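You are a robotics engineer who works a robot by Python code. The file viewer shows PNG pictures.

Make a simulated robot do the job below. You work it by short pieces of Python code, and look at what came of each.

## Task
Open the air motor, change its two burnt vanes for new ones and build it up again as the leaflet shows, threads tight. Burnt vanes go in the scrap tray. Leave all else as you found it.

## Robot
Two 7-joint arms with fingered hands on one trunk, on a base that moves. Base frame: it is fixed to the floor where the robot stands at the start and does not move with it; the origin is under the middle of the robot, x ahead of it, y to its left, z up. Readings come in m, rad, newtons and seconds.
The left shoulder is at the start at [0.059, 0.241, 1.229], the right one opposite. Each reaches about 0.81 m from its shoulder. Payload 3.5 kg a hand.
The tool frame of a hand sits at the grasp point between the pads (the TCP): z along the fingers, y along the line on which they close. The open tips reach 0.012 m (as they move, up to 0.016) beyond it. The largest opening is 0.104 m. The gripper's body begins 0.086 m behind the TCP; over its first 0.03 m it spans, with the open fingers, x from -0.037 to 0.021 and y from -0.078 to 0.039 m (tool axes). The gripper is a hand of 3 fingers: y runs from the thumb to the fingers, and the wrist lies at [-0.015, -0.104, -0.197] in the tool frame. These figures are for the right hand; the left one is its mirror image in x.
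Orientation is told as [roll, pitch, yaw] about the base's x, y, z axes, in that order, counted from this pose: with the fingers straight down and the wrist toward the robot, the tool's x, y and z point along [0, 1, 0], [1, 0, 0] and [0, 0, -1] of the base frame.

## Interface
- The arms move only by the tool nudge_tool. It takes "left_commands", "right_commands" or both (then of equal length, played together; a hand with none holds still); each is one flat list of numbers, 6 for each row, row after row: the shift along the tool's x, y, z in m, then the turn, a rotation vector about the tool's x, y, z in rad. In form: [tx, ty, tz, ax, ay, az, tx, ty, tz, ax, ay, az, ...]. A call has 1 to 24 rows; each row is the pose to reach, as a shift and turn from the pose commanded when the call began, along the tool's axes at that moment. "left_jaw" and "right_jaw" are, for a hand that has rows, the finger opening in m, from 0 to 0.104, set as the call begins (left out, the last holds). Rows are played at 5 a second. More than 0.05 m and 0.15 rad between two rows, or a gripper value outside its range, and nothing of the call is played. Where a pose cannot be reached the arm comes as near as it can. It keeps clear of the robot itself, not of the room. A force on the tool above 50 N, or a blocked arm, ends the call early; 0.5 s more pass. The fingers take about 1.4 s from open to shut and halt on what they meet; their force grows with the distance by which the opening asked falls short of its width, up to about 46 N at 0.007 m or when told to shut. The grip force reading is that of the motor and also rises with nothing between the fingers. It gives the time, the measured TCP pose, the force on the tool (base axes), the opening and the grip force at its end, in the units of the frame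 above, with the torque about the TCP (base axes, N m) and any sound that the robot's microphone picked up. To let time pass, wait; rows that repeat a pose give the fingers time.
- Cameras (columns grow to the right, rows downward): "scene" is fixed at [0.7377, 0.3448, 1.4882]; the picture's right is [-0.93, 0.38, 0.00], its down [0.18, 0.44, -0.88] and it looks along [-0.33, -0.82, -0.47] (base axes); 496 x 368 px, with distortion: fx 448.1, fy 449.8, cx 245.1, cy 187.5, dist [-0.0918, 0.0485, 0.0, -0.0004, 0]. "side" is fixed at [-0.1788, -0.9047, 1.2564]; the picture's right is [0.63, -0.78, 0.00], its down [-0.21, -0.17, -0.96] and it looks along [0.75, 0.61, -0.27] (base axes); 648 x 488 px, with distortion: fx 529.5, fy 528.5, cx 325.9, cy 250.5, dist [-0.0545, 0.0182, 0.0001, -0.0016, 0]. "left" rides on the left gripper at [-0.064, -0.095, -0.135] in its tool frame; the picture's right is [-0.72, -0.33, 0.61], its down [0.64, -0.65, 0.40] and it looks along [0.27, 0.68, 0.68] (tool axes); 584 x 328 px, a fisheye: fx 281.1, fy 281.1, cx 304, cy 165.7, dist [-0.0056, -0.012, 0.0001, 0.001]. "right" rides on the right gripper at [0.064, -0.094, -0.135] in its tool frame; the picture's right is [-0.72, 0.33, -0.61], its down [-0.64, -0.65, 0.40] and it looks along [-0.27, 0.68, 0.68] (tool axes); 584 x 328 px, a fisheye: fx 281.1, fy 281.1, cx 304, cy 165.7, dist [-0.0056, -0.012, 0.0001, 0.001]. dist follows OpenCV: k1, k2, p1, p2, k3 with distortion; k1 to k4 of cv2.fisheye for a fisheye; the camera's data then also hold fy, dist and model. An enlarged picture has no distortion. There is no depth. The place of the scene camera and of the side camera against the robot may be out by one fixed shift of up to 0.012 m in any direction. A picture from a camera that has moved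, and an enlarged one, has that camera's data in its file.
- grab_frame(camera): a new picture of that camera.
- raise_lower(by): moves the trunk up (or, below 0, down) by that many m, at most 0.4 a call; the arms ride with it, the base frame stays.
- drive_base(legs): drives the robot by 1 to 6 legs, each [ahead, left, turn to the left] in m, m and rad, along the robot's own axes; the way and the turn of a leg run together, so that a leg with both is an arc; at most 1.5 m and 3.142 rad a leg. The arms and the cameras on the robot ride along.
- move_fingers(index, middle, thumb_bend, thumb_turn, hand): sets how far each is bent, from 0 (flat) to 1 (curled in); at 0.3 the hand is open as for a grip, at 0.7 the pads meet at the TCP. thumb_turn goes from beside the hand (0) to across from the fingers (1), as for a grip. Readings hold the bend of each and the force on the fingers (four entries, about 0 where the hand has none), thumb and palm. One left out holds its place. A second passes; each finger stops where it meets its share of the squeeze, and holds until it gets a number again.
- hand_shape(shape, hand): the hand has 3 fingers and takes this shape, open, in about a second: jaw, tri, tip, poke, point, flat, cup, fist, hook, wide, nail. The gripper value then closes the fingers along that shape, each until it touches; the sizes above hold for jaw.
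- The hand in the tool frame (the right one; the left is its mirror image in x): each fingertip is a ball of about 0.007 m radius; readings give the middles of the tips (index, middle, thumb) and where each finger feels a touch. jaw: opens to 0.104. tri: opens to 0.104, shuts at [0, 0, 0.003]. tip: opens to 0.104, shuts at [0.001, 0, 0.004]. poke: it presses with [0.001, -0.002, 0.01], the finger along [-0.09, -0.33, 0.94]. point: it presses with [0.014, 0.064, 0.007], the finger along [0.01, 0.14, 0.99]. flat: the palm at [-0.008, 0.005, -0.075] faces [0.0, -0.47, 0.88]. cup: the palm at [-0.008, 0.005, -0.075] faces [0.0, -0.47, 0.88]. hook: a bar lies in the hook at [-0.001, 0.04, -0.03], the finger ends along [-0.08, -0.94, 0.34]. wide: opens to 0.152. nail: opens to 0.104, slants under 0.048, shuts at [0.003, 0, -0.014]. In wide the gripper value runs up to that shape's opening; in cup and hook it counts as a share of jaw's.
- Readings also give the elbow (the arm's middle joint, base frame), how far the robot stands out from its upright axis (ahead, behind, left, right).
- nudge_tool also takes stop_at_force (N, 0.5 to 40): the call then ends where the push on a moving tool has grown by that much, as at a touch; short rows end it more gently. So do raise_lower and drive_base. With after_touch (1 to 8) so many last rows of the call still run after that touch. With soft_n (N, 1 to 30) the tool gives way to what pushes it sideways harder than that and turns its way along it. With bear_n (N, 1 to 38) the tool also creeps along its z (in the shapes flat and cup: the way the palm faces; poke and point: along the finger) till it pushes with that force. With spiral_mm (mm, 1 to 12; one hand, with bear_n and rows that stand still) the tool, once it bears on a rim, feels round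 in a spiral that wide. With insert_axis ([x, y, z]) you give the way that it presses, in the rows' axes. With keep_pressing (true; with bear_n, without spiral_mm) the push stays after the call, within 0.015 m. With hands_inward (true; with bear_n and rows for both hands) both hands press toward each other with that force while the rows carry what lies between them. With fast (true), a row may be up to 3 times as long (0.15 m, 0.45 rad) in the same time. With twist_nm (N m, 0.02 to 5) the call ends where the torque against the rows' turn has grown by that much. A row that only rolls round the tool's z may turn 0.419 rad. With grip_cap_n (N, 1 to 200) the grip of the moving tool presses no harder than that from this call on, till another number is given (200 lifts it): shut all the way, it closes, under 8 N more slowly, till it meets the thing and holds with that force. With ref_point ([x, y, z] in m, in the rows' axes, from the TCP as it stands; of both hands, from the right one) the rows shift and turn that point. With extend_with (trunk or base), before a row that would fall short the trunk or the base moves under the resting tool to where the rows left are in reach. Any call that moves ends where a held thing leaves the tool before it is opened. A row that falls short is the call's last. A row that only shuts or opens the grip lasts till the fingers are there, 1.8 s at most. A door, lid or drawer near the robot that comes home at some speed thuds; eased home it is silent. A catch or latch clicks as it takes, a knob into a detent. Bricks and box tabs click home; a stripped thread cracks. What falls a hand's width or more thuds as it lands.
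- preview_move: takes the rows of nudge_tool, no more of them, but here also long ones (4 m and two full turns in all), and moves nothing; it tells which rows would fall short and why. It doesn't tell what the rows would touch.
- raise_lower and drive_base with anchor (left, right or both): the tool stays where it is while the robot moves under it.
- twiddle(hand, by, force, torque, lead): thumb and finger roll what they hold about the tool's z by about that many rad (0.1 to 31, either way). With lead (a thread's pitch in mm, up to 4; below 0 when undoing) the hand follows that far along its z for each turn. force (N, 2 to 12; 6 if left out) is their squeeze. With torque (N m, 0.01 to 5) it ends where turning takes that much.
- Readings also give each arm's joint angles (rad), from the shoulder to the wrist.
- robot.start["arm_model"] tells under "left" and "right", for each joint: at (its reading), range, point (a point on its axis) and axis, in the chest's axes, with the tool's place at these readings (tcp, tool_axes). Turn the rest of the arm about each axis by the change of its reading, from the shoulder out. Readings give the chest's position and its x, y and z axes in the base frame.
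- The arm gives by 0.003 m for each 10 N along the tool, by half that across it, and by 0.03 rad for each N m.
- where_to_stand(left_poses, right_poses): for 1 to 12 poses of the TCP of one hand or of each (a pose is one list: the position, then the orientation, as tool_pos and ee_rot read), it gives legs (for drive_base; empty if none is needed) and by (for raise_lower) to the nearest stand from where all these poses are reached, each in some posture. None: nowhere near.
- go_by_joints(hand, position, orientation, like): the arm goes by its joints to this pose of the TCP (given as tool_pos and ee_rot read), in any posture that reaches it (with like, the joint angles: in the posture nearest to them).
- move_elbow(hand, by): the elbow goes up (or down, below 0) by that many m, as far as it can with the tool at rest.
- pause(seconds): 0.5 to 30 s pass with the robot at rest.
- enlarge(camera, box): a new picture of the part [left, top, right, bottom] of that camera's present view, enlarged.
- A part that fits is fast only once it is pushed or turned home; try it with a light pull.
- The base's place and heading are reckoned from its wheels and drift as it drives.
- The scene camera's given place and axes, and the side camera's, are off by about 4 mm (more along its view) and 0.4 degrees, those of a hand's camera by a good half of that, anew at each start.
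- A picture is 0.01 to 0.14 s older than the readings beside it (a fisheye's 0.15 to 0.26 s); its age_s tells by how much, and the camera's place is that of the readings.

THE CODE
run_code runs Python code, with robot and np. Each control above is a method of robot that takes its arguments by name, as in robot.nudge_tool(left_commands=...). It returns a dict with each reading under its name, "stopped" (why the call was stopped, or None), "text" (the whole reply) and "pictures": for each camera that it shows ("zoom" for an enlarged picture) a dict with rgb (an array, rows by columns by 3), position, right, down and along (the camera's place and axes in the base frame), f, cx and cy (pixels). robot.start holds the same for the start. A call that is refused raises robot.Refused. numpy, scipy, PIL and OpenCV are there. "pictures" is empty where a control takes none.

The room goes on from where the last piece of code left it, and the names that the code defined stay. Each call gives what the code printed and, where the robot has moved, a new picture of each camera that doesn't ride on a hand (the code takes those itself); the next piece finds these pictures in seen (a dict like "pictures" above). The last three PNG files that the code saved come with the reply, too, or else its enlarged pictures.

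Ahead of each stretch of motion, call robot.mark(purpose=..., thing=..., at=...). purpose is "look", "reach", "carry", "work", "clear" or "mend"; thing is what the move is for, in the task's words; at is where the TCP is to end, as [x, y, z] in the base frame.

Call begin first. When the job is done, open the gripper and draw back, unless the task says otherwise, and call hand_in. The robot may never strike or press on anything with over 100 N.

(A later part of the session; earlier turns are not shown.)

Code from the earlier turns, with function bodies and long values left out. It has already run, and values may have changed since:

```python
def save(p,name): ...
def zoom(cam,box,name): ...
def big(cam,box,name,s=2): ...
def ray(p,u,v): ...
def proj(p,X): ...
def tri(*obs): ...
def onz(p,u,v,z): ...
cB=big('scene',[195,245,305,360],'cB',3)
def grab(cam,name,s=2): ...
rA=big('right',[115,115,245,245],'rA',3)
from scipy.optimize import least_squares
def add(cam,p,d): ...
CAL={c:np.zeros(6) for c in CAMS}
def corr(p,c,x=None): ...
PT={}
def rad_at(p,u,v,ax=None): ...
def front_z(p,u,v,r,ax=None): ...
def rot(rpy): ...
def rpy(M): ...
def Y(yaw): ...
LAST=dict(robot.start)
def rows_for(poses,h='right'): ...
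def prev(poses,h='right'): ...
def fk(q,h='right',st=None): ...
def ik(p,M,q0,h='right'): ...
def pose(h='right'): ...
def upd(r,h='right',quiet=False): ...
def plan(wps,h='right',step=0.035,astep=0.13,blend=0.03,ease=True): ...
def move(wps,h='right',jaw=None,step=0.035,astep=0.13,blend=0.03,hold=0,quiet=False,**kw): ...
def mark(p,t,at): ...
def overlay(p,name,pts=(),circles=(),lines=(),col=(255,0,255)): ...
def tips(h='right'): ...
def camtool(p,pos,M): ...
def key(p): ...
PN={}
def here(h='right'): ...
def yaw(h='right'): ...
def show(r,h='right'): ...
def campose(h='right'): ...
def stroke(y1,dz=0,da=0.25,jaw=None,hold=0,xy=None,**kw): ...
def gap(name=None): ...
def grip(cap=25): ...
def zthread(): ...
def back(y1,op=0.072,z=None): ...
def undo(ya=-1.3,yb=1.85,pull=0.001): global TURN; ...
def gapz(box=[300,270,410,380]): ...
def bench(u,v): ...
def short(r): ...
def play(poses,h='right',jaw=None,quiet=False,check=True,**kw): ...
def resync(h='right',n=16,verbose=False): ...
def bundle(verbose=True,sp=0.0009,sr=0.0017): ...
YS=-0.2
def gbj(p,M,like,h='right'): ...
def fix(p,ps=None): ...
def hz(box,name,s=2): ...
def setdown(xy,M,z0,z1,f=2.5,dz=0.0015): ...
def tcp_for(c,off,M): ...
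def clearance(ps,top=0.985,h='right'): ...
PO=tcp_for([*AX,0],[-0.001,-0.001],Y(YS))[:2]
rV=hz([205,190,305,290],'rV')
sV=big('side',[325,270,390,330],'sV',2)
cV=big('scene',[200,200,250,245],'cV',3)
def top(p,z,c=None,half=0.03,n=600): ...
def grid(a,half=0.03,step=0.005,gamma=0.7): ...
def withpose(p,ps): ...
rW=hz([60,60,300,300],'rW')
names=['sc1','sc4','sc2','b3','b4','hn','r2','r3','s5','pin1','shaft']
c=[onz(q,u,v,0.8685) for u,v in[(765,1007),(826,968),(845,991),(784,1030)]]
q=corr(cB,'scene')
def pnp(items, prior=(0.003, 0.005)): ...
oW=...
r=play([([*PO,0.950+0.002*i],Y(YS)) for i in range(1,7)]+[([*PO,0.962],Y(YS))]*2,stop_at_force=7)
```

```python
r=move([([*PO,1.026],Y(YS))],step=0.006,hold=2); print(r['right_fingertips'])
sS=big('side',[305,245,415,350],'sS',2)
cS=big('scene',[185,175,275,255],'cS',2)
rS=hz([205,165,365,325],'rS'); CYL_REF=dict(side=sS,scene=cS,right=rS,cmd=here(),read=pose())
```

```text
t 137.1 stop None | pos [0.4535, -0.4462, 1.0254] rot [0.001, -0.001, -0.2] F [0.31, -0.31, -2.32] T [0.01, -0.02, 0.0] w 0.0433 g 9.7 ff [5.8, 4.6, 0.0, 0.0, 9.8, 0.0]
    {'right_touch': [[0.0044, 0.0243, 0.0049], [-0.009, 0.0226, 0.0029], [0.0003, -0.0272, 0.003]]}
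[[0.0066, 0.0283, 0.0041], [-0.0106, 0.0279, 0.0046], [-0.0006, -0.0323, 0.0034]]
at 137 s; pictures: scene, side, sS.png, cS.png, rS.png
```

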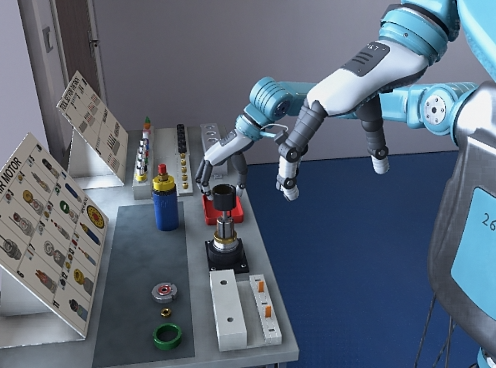

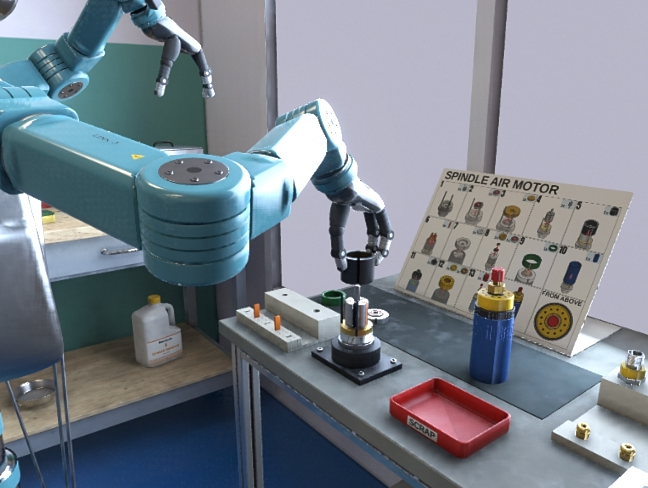

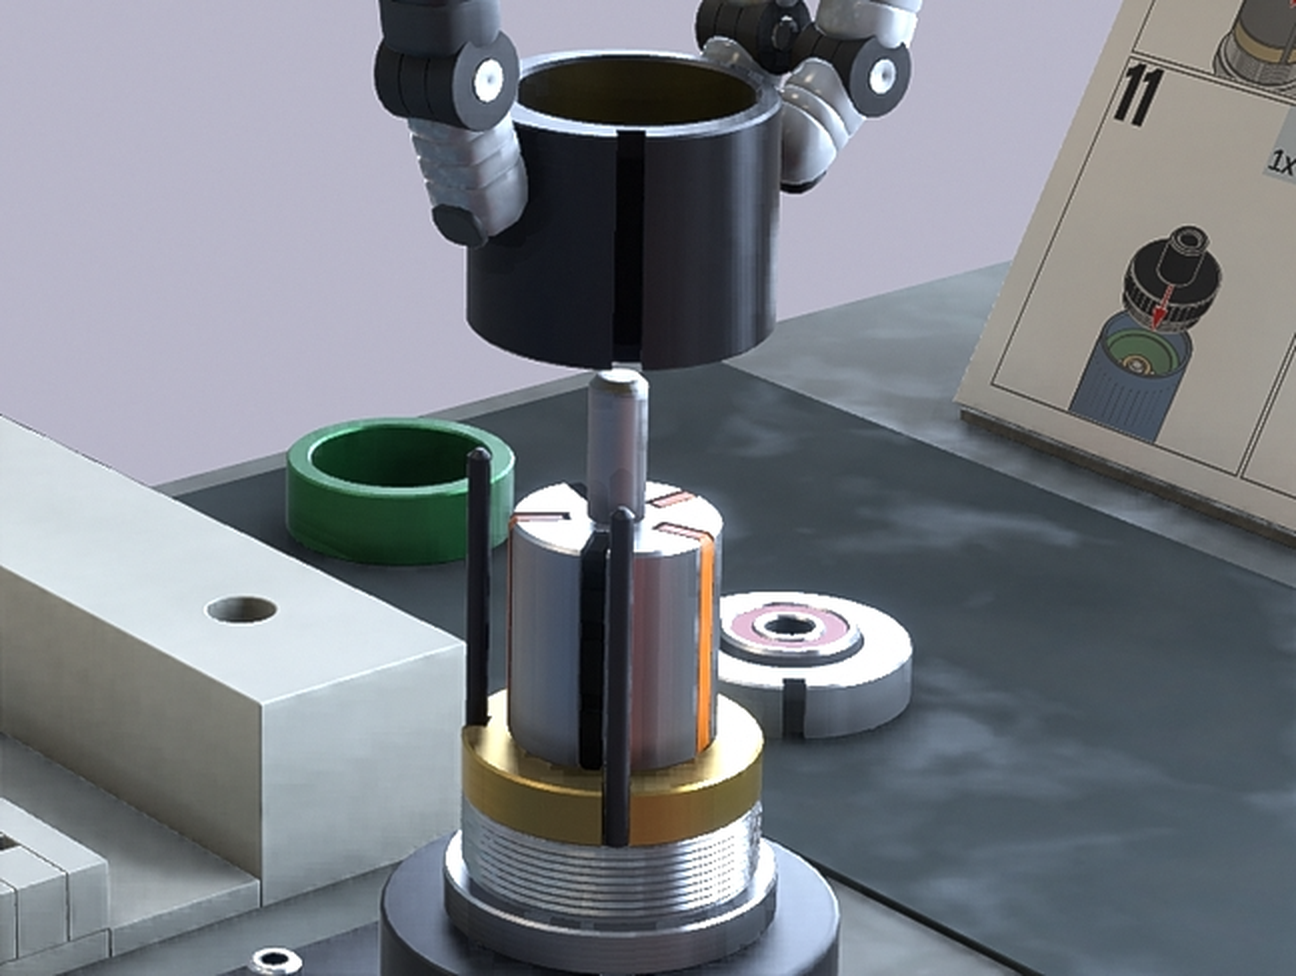

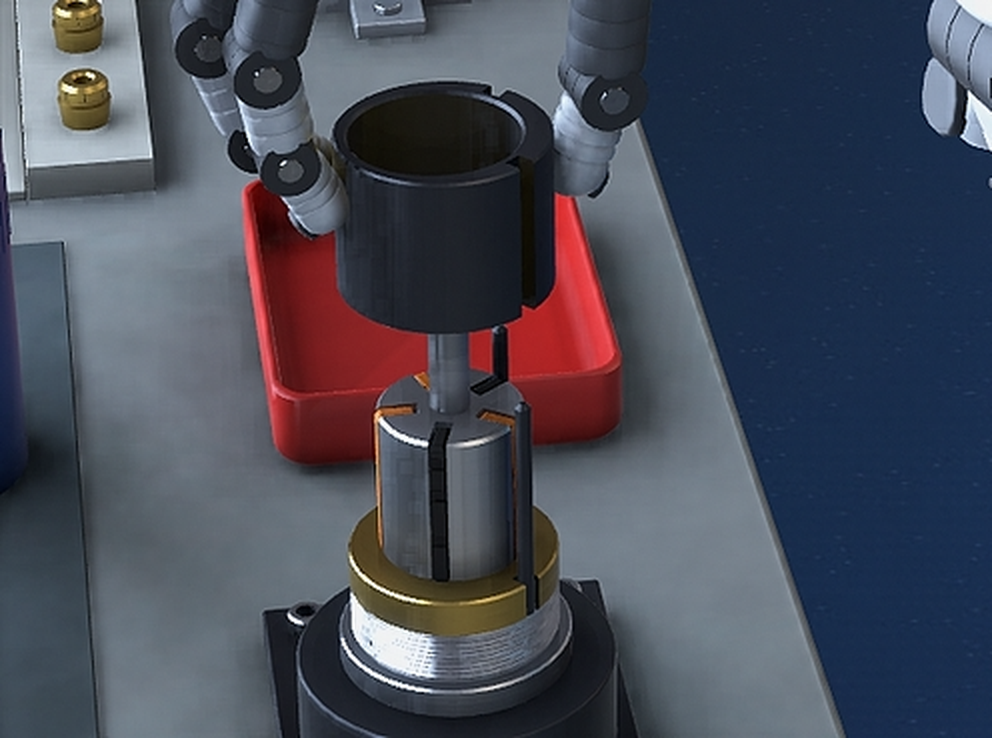

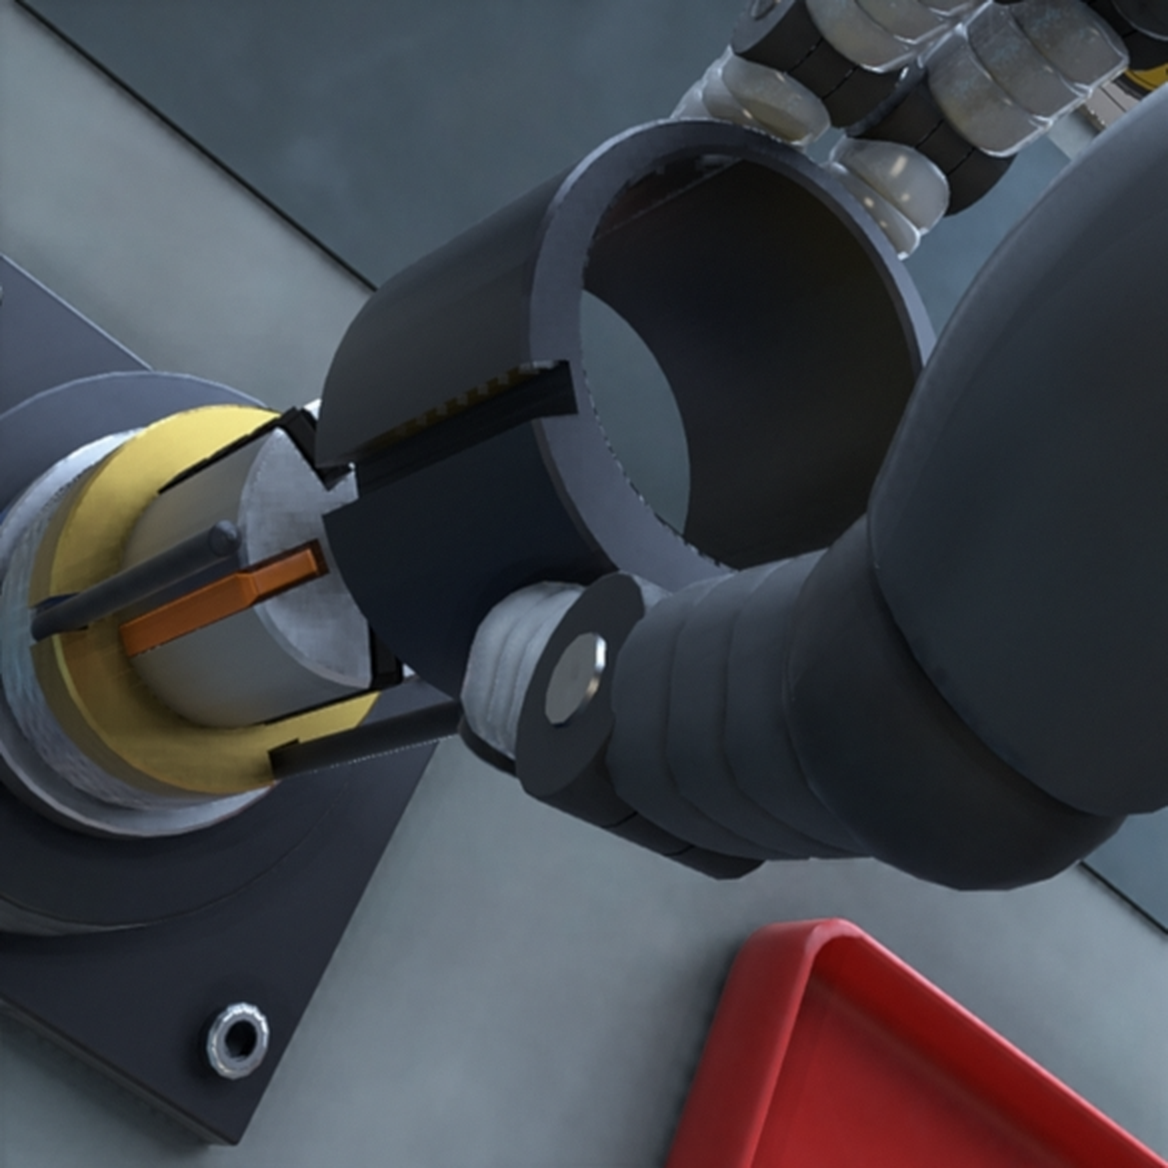

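```python
YP=bench(0.16,0.04)
W=[([*(PO+0.95*(YP-PO)),1.035],Y(YS)),([*YP,0.96],Y(YS)),([*YP,0.889],Y(YS))]
print(clearance(plan(W,blend=0.04)[4:]))
mark('carry','cylinder',[*YP,0.883])
r=move(W,step=0.028,blend=0.04)
r=setdown(YP,Y(YS),0.889,0.877,f=3.5); CY_P=here(); CY_R=pose()
print(r['right_elbow'])
sV=big('side',[320,275,395,345],'sV',2)
```

```text
[0.0464 0.0738 0.0474]
t 140.0 stop None | pos [0.6167, -0.4444, 0.8898] rot [0.001, -0.001, -0.2] F [0.2, -0.1, -2.6] T [0.01, 0.0, -0.03] w 0.0433 g 10.5 ff [5.8, 4.6, 0.1, 0.0, 9.6, 0.1]
    {'right_touch': [[0.0049, 0.0239, 0.0037], [-0.0087, 0.0228, 0.0041], [0.0003, -0.0256, 0.0033]]}
t 141.8 stop stopped in row 7 (right hand): the force on the tool changed by as much as was asked; the commanded pose now lies on the row's line, as far along as the tool got | pos [0.6178, -0.4449, 0.8841] rot [0.001, -0.001, -0.2] F [0.9, 0.6, -0.9] T [-0.01, 0.02, 0.02] w 0.0433 g 9.9 ff [5.3, 4.7, 0.1, 0.0, 10.1, 0.0]
    {'right_touch': [[0.0047, 0.0245, 0.0035], [-0.0089, 0.0233, 0.0037], [-0.0015, -0.026, 0.0025]], 'stopped in row 7 (right hand)': "the force on the tool changed by as much as was asked; the commanded pose now lies on the row's line, as far along as the tool got"}
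   cmd (array([ 0.6173, -0.4448,  0.8842]), array([-0.0012, -0.0027, -0.198 ]))
[0.2326, -0.4319, 1.0697]
at 142 s; pictures: scene, side, sV.png
```

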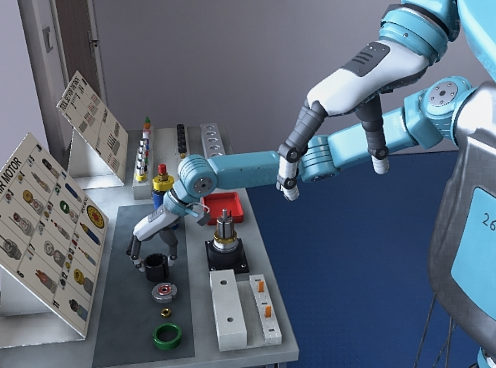

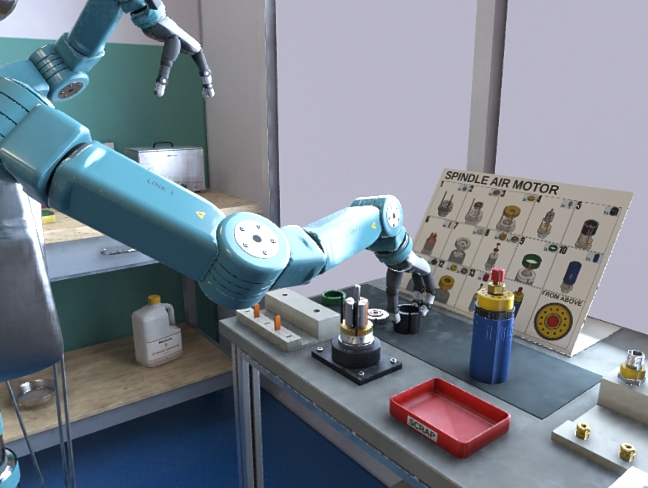

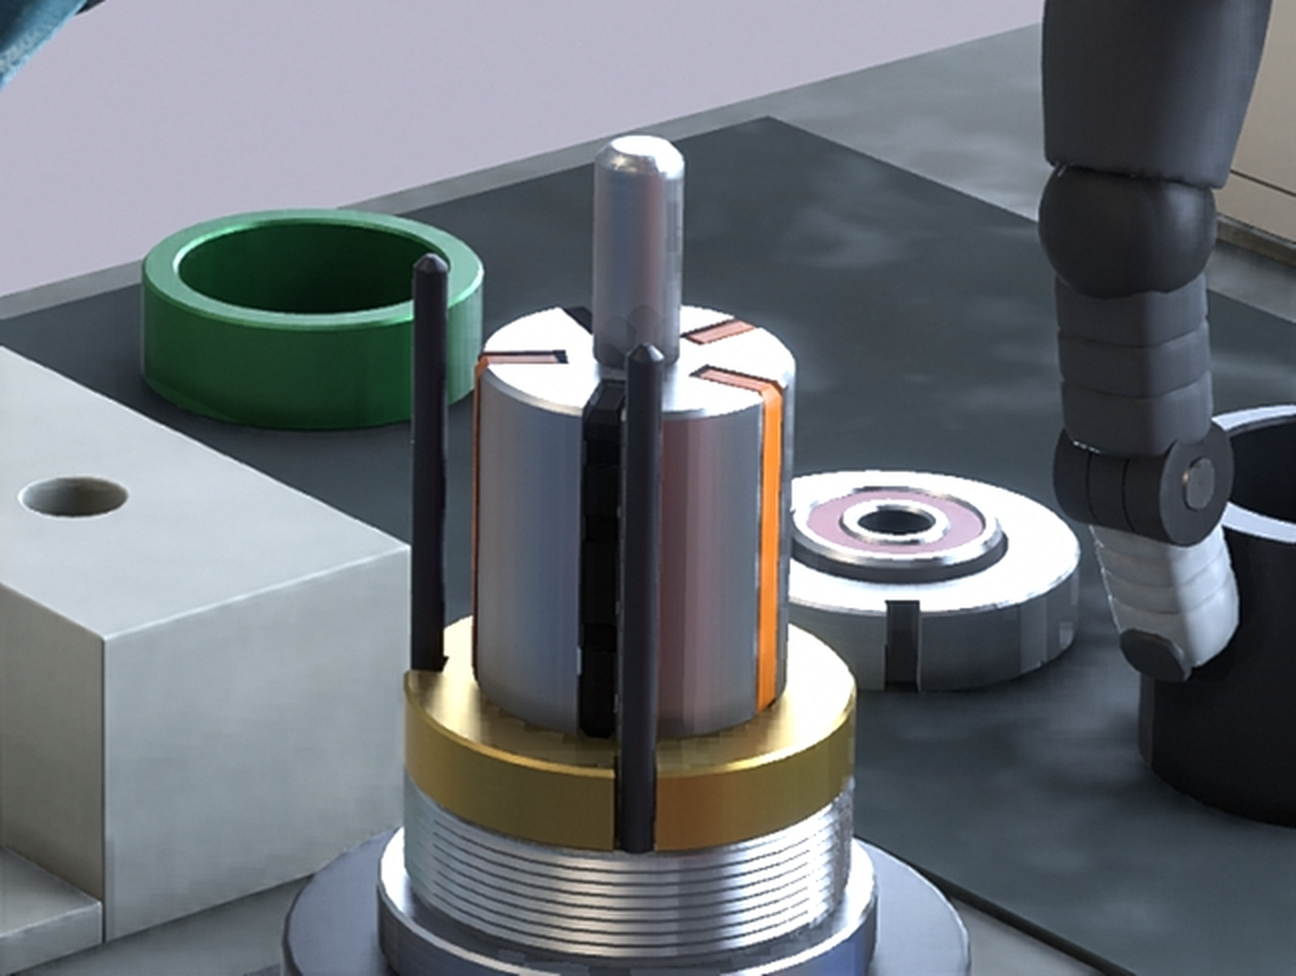

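```python
mark('clear','cylinder',[*YP,1.0])
r=play([here()],jaw=0.064,quiet=True)
r=move([([*YP,0.99],Y(YS)),([0.49,-0.425,1.03],Y(-0.45))],step=0.033,blend=0.04)
mark('reach','burnt vane',[0.463,-0.428,0.945])
r=upd(robot.hand_shape(shape='tip',hand='right')); print(r['right_fingertips'],r['right_bend'])
sT=big('side',[300,170,440,330],'sT',2)
rT=hz([180,130,380,328],'rT')
```

```text
t 145.1 stop None | pos [0.4899, -0.4257, 1.0306] rot [-0.001, 0.0, -0.45] F [0.2, 0.2, 0.1] T [-0.01, 0.04, 0.0] w 0.063 g 0.0 ff [0.0, 0.1, 0.0, 0.1, 0.1, 0.1]
t 146.0 stop None | pos [0.49, -0.4261, 1.0305] rot [-0.001, 0.001, -0.448] F [-0.4, -0.3, 0.0] T [0.0, 0.02, 0.02] w 0.1 g 0.1 ff [0.1, 0.0, 0.0, 0.0, 0.0, 0.1]
[[0.0018, 0.0558, 0.0021], [-0.0105, -0.0029, -0.0422], [-0.0003, -0.0597, 0.0025]] [0.31, 0.9, 0.3, 0.97]
at 146 s; pictures: scene, side, sT.png, rT.png
```

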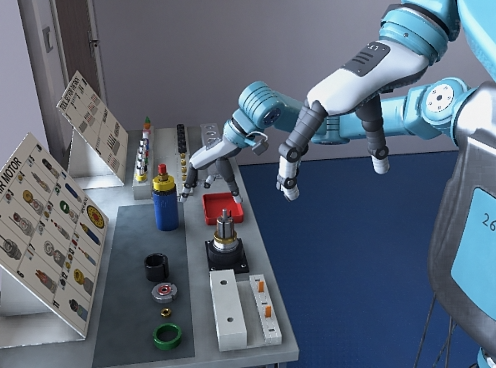

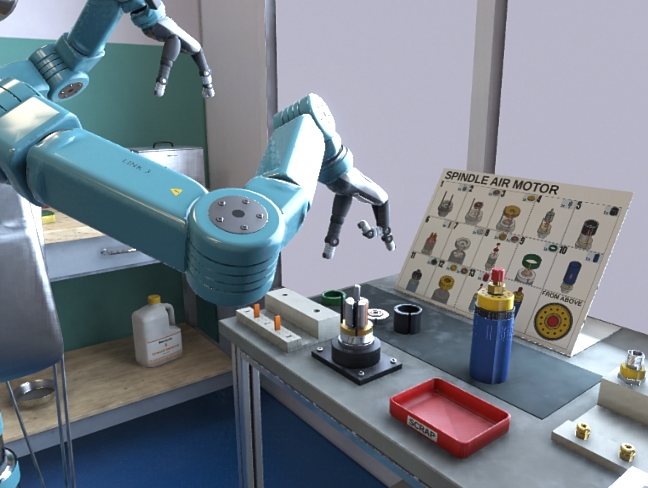

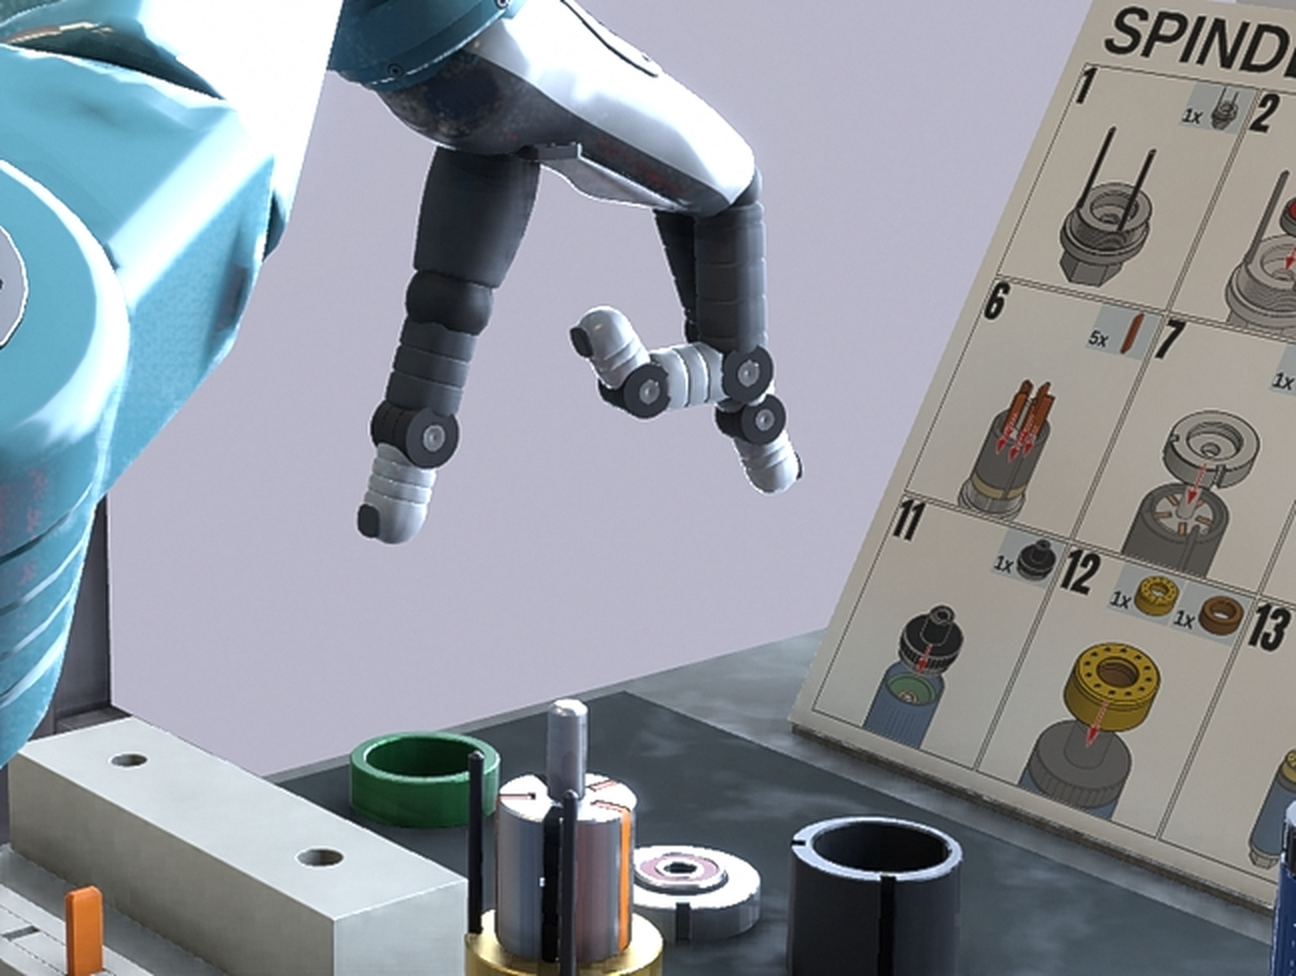

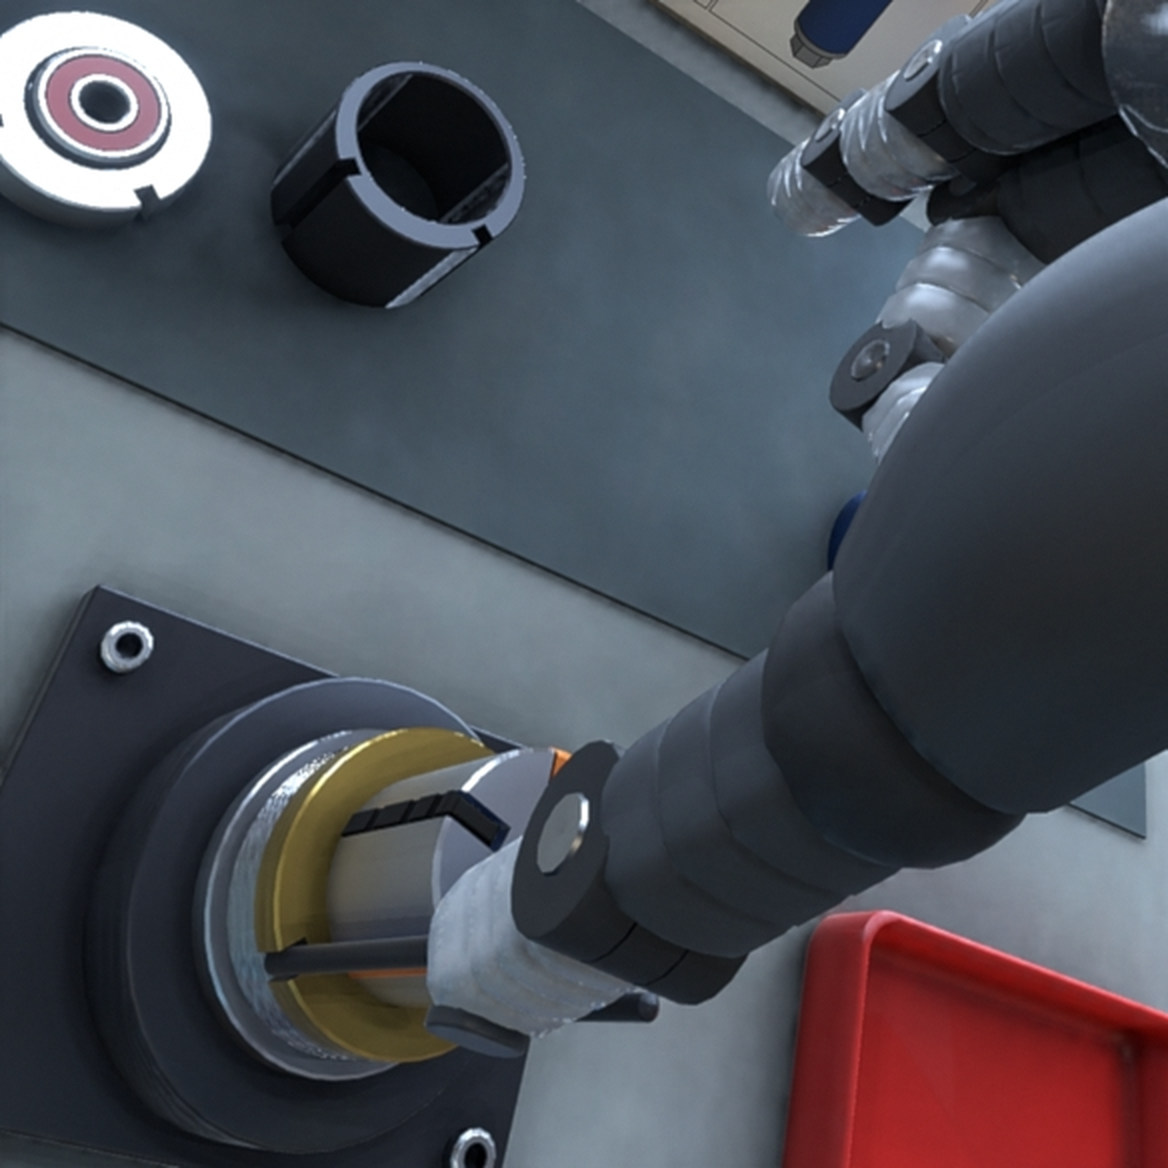

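```python
cV=big('scene',[200,205,252,257],'cV',3)
q=corr(cV,'scene'); RC=np.array([0.4520,-0.4472])
def vane_pts(phi,r=0.019,zs=(0.920,0.937,0.954)): return [np.array([*(RC+r*np.array([np.cos(phi),np.sin(phi)])),z]) for z in zs]
overlay(q,'cV',pts=vane_pts(np.radians(60)),circles=[([*RC,0.957],0.018),([*RC,0.917],0.018)])
def Mv(phi,tilt,xout=True):
    er=np.array([np.cos(phi),np.sin(phi),0]); ez=np.array([0,0,1.])
    z=-np.cos(tilt)*ez-np.sin(tilt)*er; x=np.cos(tilt)*er-np.sin(tilt)*ez
    if not xout: x=-x
    return np.stack([x,np.cross(z,x),z],1)
def at_tips(c,M,off=(0.001,0,0.0035)): return np.array(c)-M@np.array(off)
phi=np.radians(60); M=Mv(phi,np.radians(28)); print(rpy(M))
tg=at_tips(vane_pts(phi,0.034,[0.940])[0],M)
print(prev([(tg+[0,0,0.04],M),(tg,M)])['text'])
qq,e=ik(tg,M,np.array(LAST['right_joint angles'])); print(qq,e,fk(qq)[2][3])
```

```text
[-0.4887  0.     -0.5236]
every row is in reach
right fingertips at the last pose, as now bent (base frame): [[0.518, -0.445, 0.94], [0.472, -0.406, 0.986], [0.418, -0.388, 0.942]]
[ 0.7393  0.8841 -0.6973  1.9328  0.2616 -1.9076  0.8535] 0.0007134765892159903 [ 0.1986 -0.4619  1.0745]
at 146 s; pictures: scene, side, cV.png
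```

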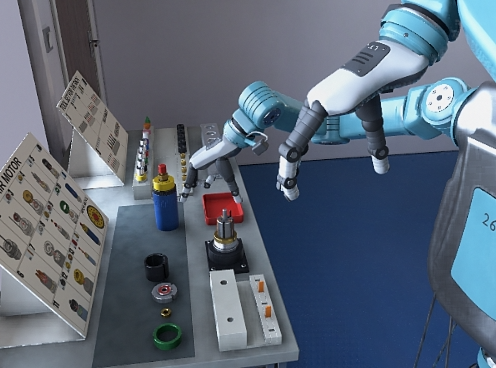

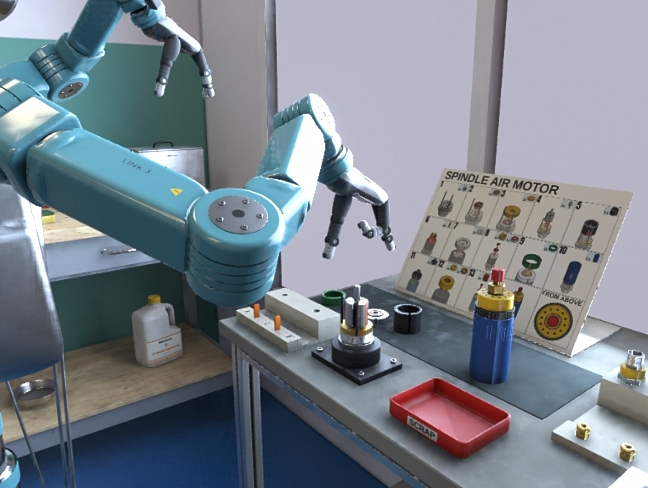

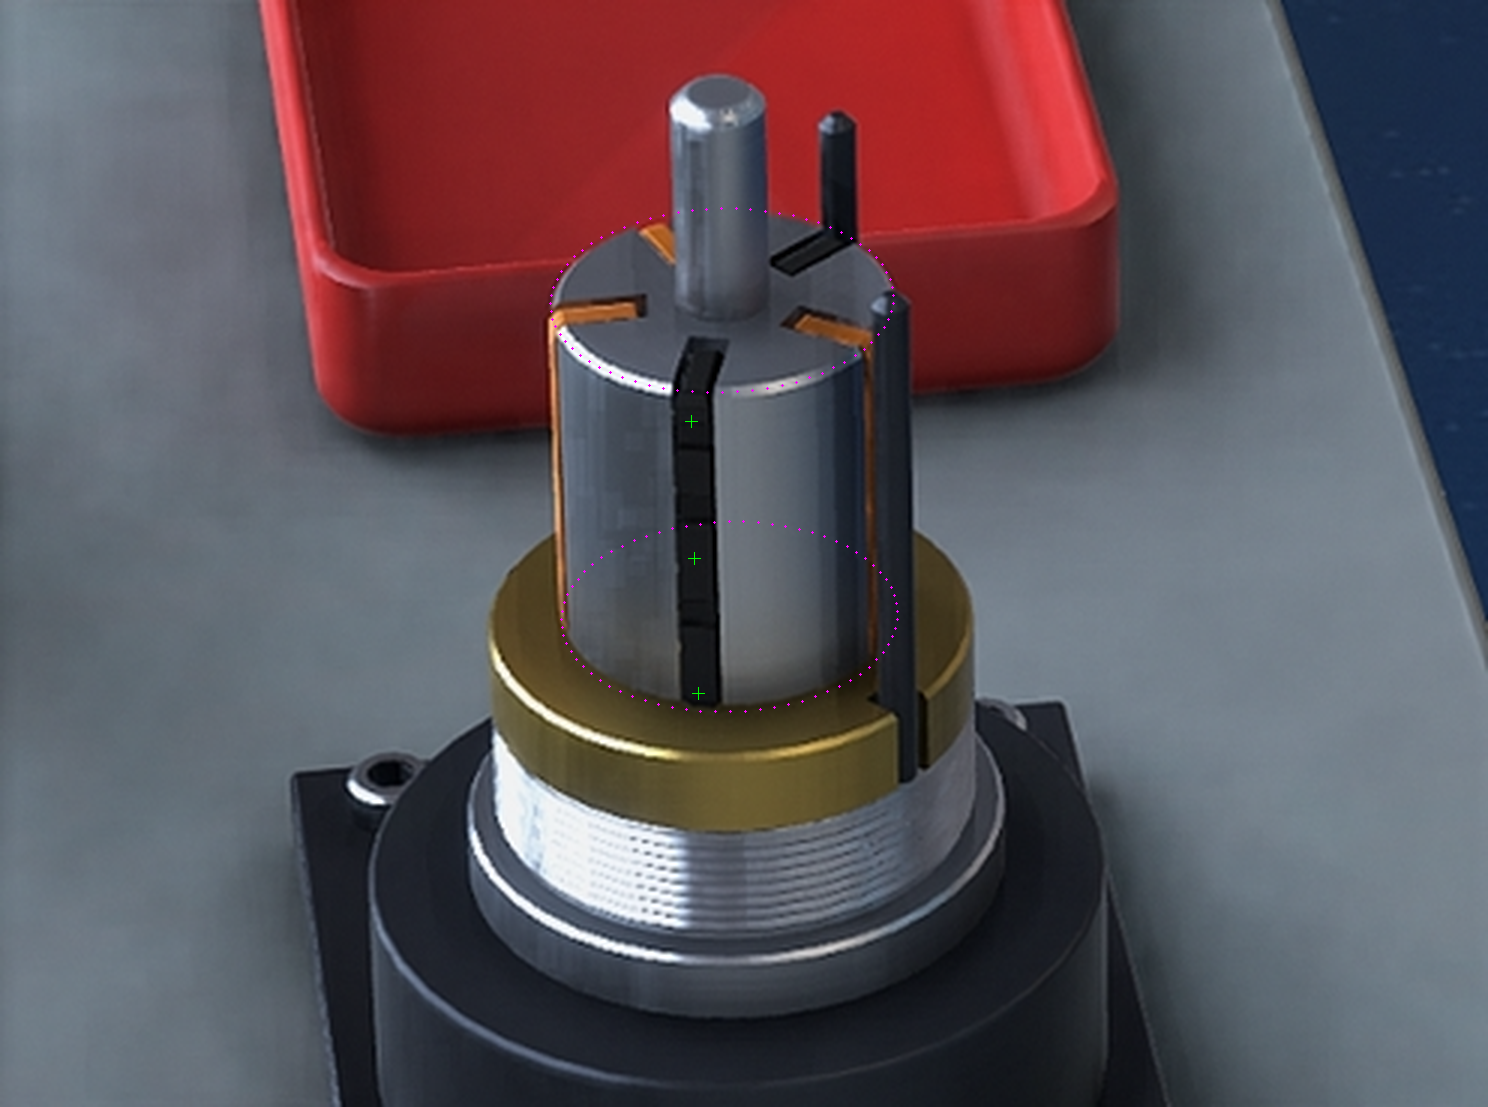

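```python
phi=np.radians(60.7); M=Mv(phi,np.radians(24))
def vp(r,z,lat=0.0,ph=None):
    ph=phi if ph is None else ph
    return np.array([*(RC+r*np.array([np.cos(ph),np.sin(ph)])+lat*np.array([-np.sin(ph),np.cos(ph)])),z])
ps=plan([(at_tips(vp(0.040,1.0),M),M),(at_tips(vp(0.036,0.965),M),M),(at_tips(vp(0.030,0.943),M),M)],step=0.009,astep=0.07,blend=0.015)
print(len(ps))
r=play(ps,jaw=0.005); print(r['right_fingertips'],r['right_joint angles'])
cV=big('scene',[195,195,260,260],'cV',2)
rT=hz([250,185,340,275],'rT')
sT=big('side',[300,255,400,345],'sT',2)
```

```text
14
t 149.2 stop None | pos [0.4661, -0.4214, 0.9463] rot [-0.421, 0.002, -0.507] F [-0.3, 0.2, -0.4] T [0.02, 0.0, 0.01] w 0.004 g 0.0 ff [0.0, 0.0, 0.0, 0.0, 0.0, 0.0]
[[0.0011, 0.0106, 0.0038], [-0.0088, -0.0043, -0.0475], [-0.0001, -0.0094, 0.003]] [0.714, 0.948, -0.665, 1.967, 0.34, -1.838, 0.892]
at 149 s; pictures: scene, side, cV.png, rT.png, sT.png
```

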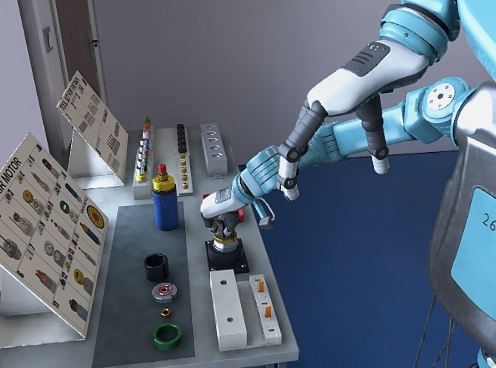

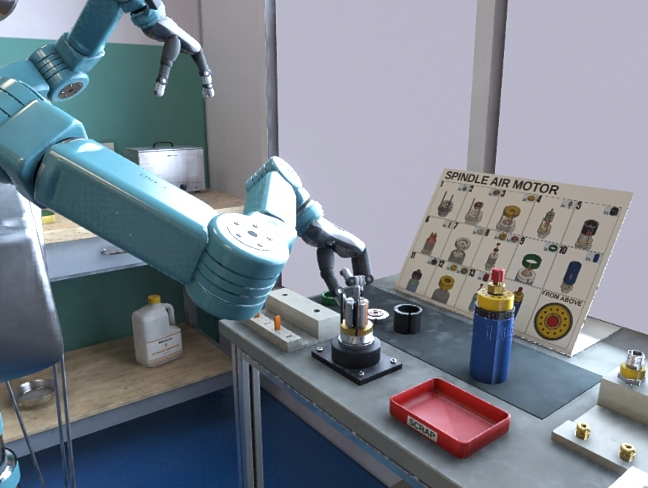

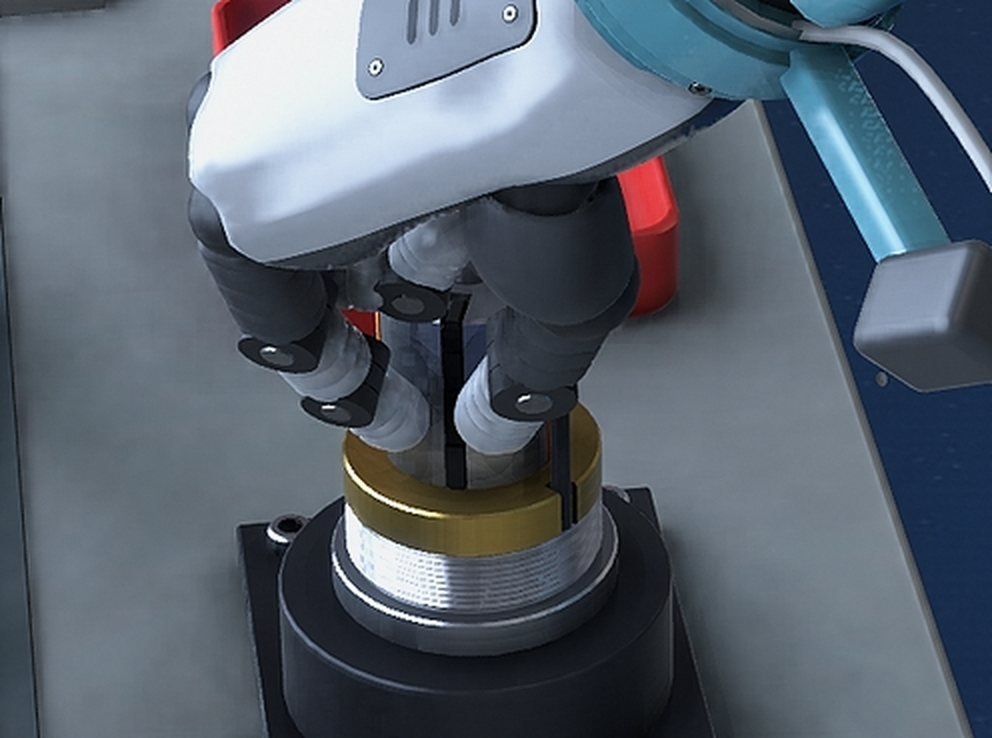

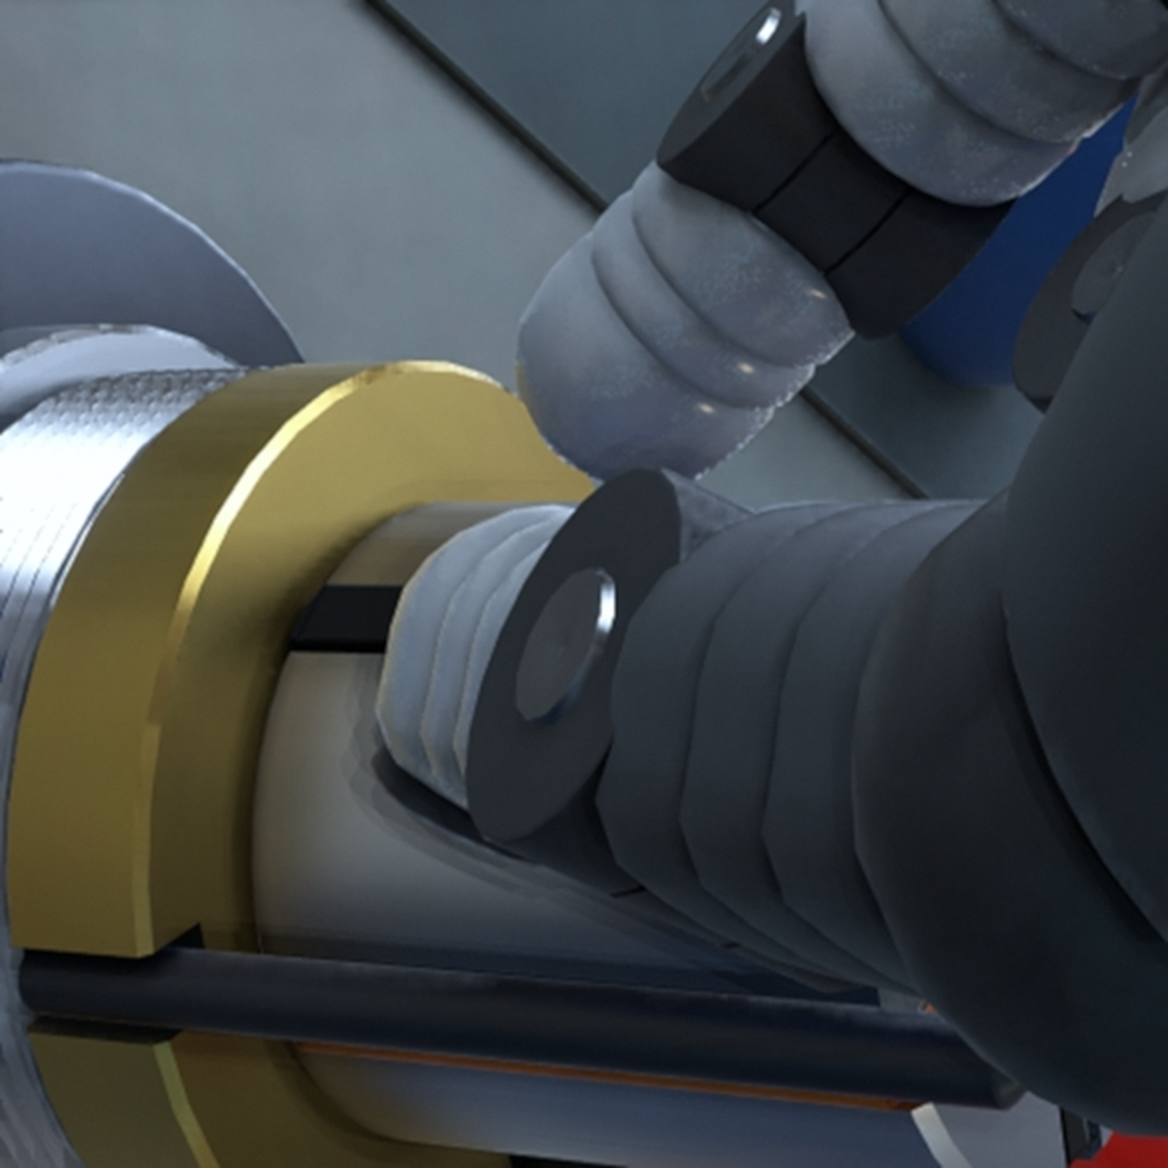

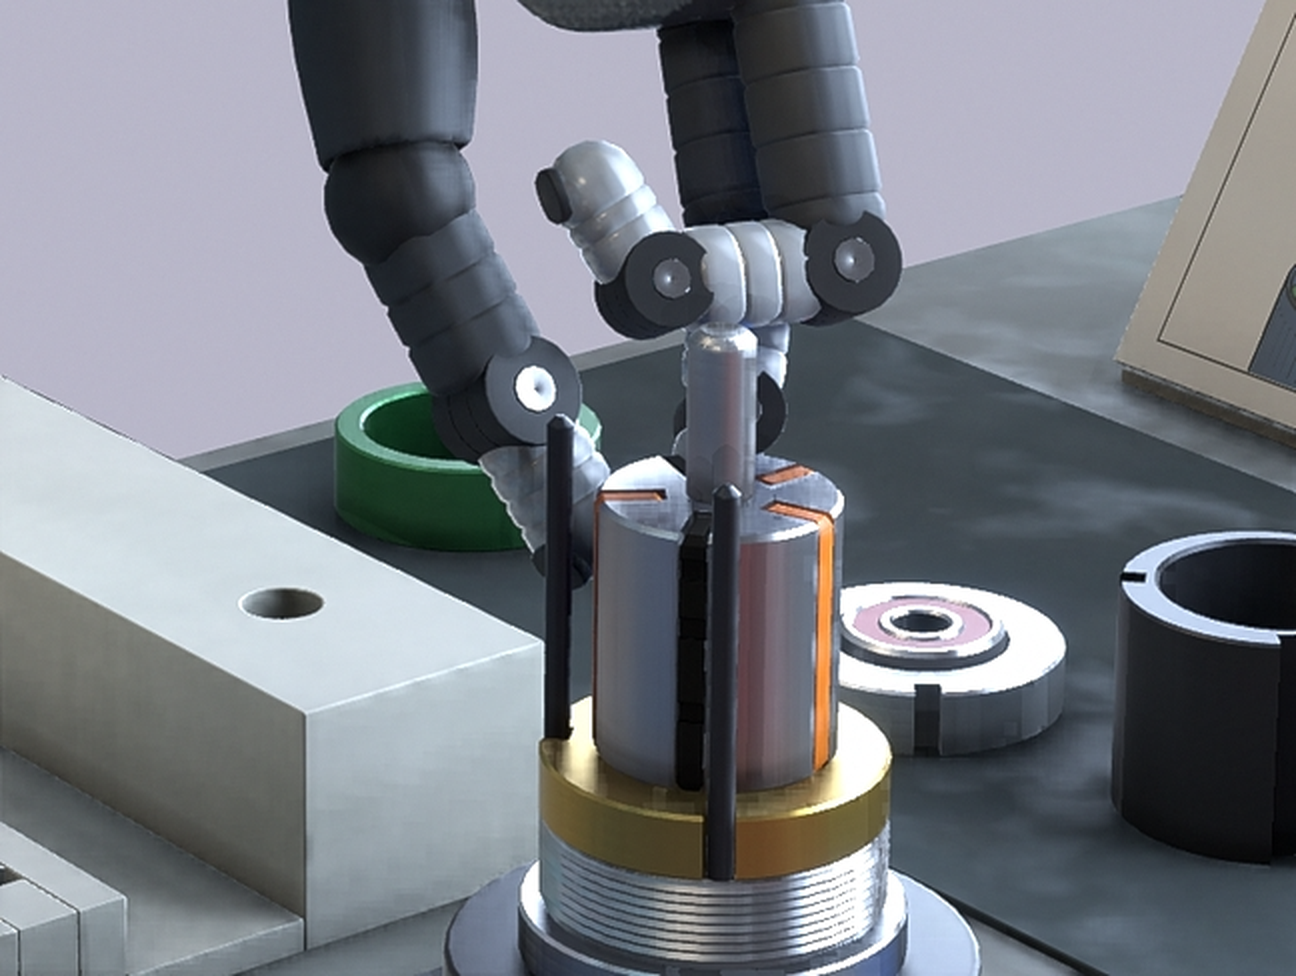

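```python
LAT=0.0005
def tp(r,z): return (at_tips(vp(r,z,LAT),M),M)
def rad(F): 
    F=np.array(F); er=np.array([np.cos(phi),np.sin(phi),0]); return np.round([F@er,F@np.cross([0,0,1],er),F[2]],2)
mark('work','burnt vane',tp(0.021,0.943)[0])
r=play([tp(x,0.943) for x in(0.027,0.0245,0.023,0.022,0.021,0.021,0.021)]); print(r['right_fingertips'],rad(r['right_mean force']))
cV=big('scene',[203,215,250,255],'cV',2)
```

```text
t 151.0 stop None | pos [0.462, -0.4264, 0.9467] rot [-0.422, 0.003, -0.507] F [1.53, 1.2, 0.45] T [0.03, 0.03, 0.03] w 0.0066 g 0.0 ff [1.9, 0.0, 0.0, 0.0, 0.8, 0.1]
    {'right_touch': [[-0.0033, 0.0109, 0.0114], None, [-0.0047, -0.009, 0.007]]}
[[0.0011, 0.0106, 0.0038], [-0.0088, -0.0043, -0.0475], [-0.0001, -0.0094, 0.003]] [ 1.8  -0.75  0.45]
at 151 s; pictures: scene, side, cV.png
```

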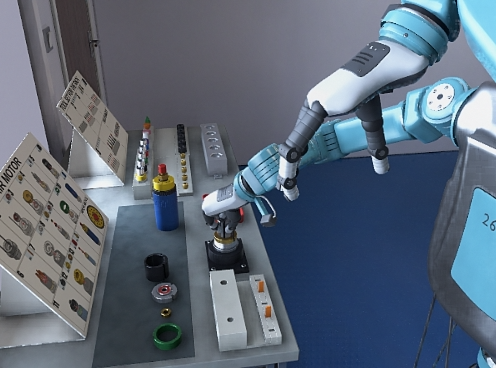

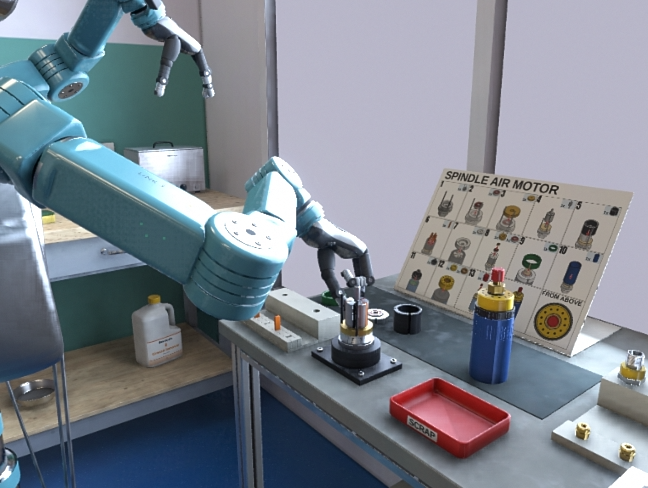

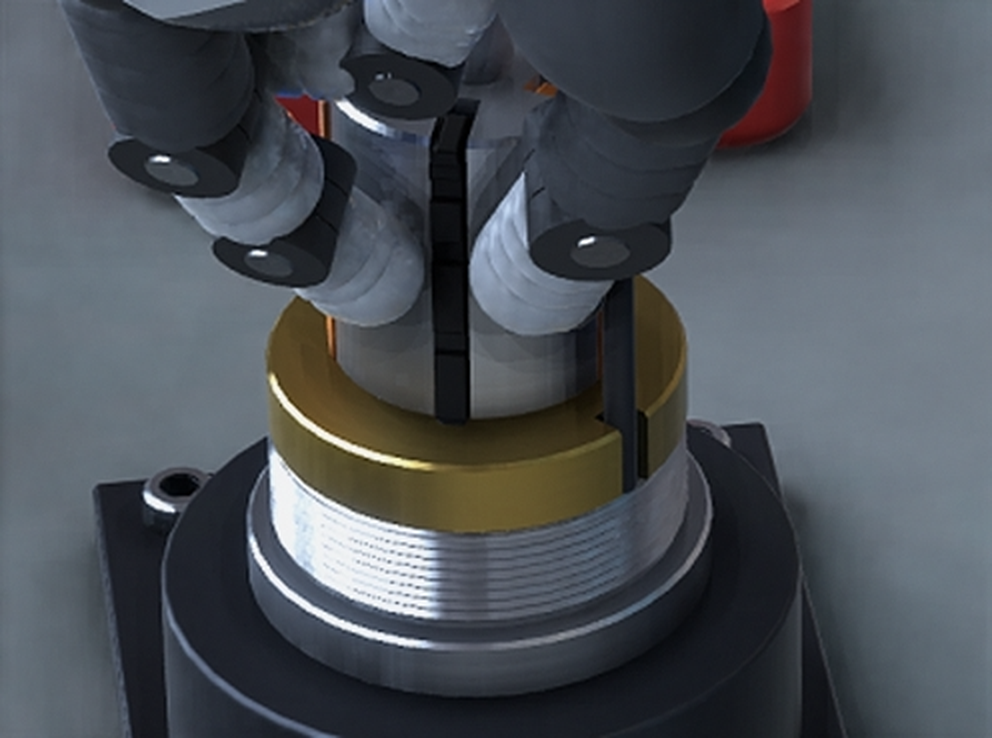

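```python
def on_tool_plane(q,u,v,ps,axis,val):
    o,d=ray(q,u,v); p,Mm=ps; ol=Mm.T@(o-p); dl=Mm.T@d; return ol+dl*(val-ol[axis])/dl[axis]
ps0=(at_tips(vp(0.030,0.943),M),M)
for x in(-0.016,-0.019,-0.022):
    print('midDIP',on_tool_plane(corr(sT,'side'),670,277,ps0,0,x),'midPIP',on_tool_plane(corr(sT,'side'),852,259,ps0,0,x-0.004))
for x in(-0.008,-0.010): print('thumb hub',on_tool_plane(corr(sT,'side'),535,387,ps0,0,x))
sT2=big('side',[310,255,400,335],'sT2',2)
print(tri((corr(sT2,'side'),0,0),(corr(cV,'scene'),395,92))[1])
rT2=hz([300,150,420,270],'rT2')
```

```text
midDIP [-0.016   0.0043 -0.0303] midPIP [-0.02    0.0325 -0.0292]
midDIP [-0.019   0.003  -0.0301] midPIP [-0.023   0.0311 -0.0291]
midDIP [-0.022   0.0017 -0.0299] midPIP [-0.026   0.0297 -0.0289]
thumb hub [-0.008  -0.0167 -0.0171]
thumb hub [-0.01   -0.0175 -0.017 ]
[0.0221, 0.0221]
at 151 s; pictures: sT2.png, rT2.png
```

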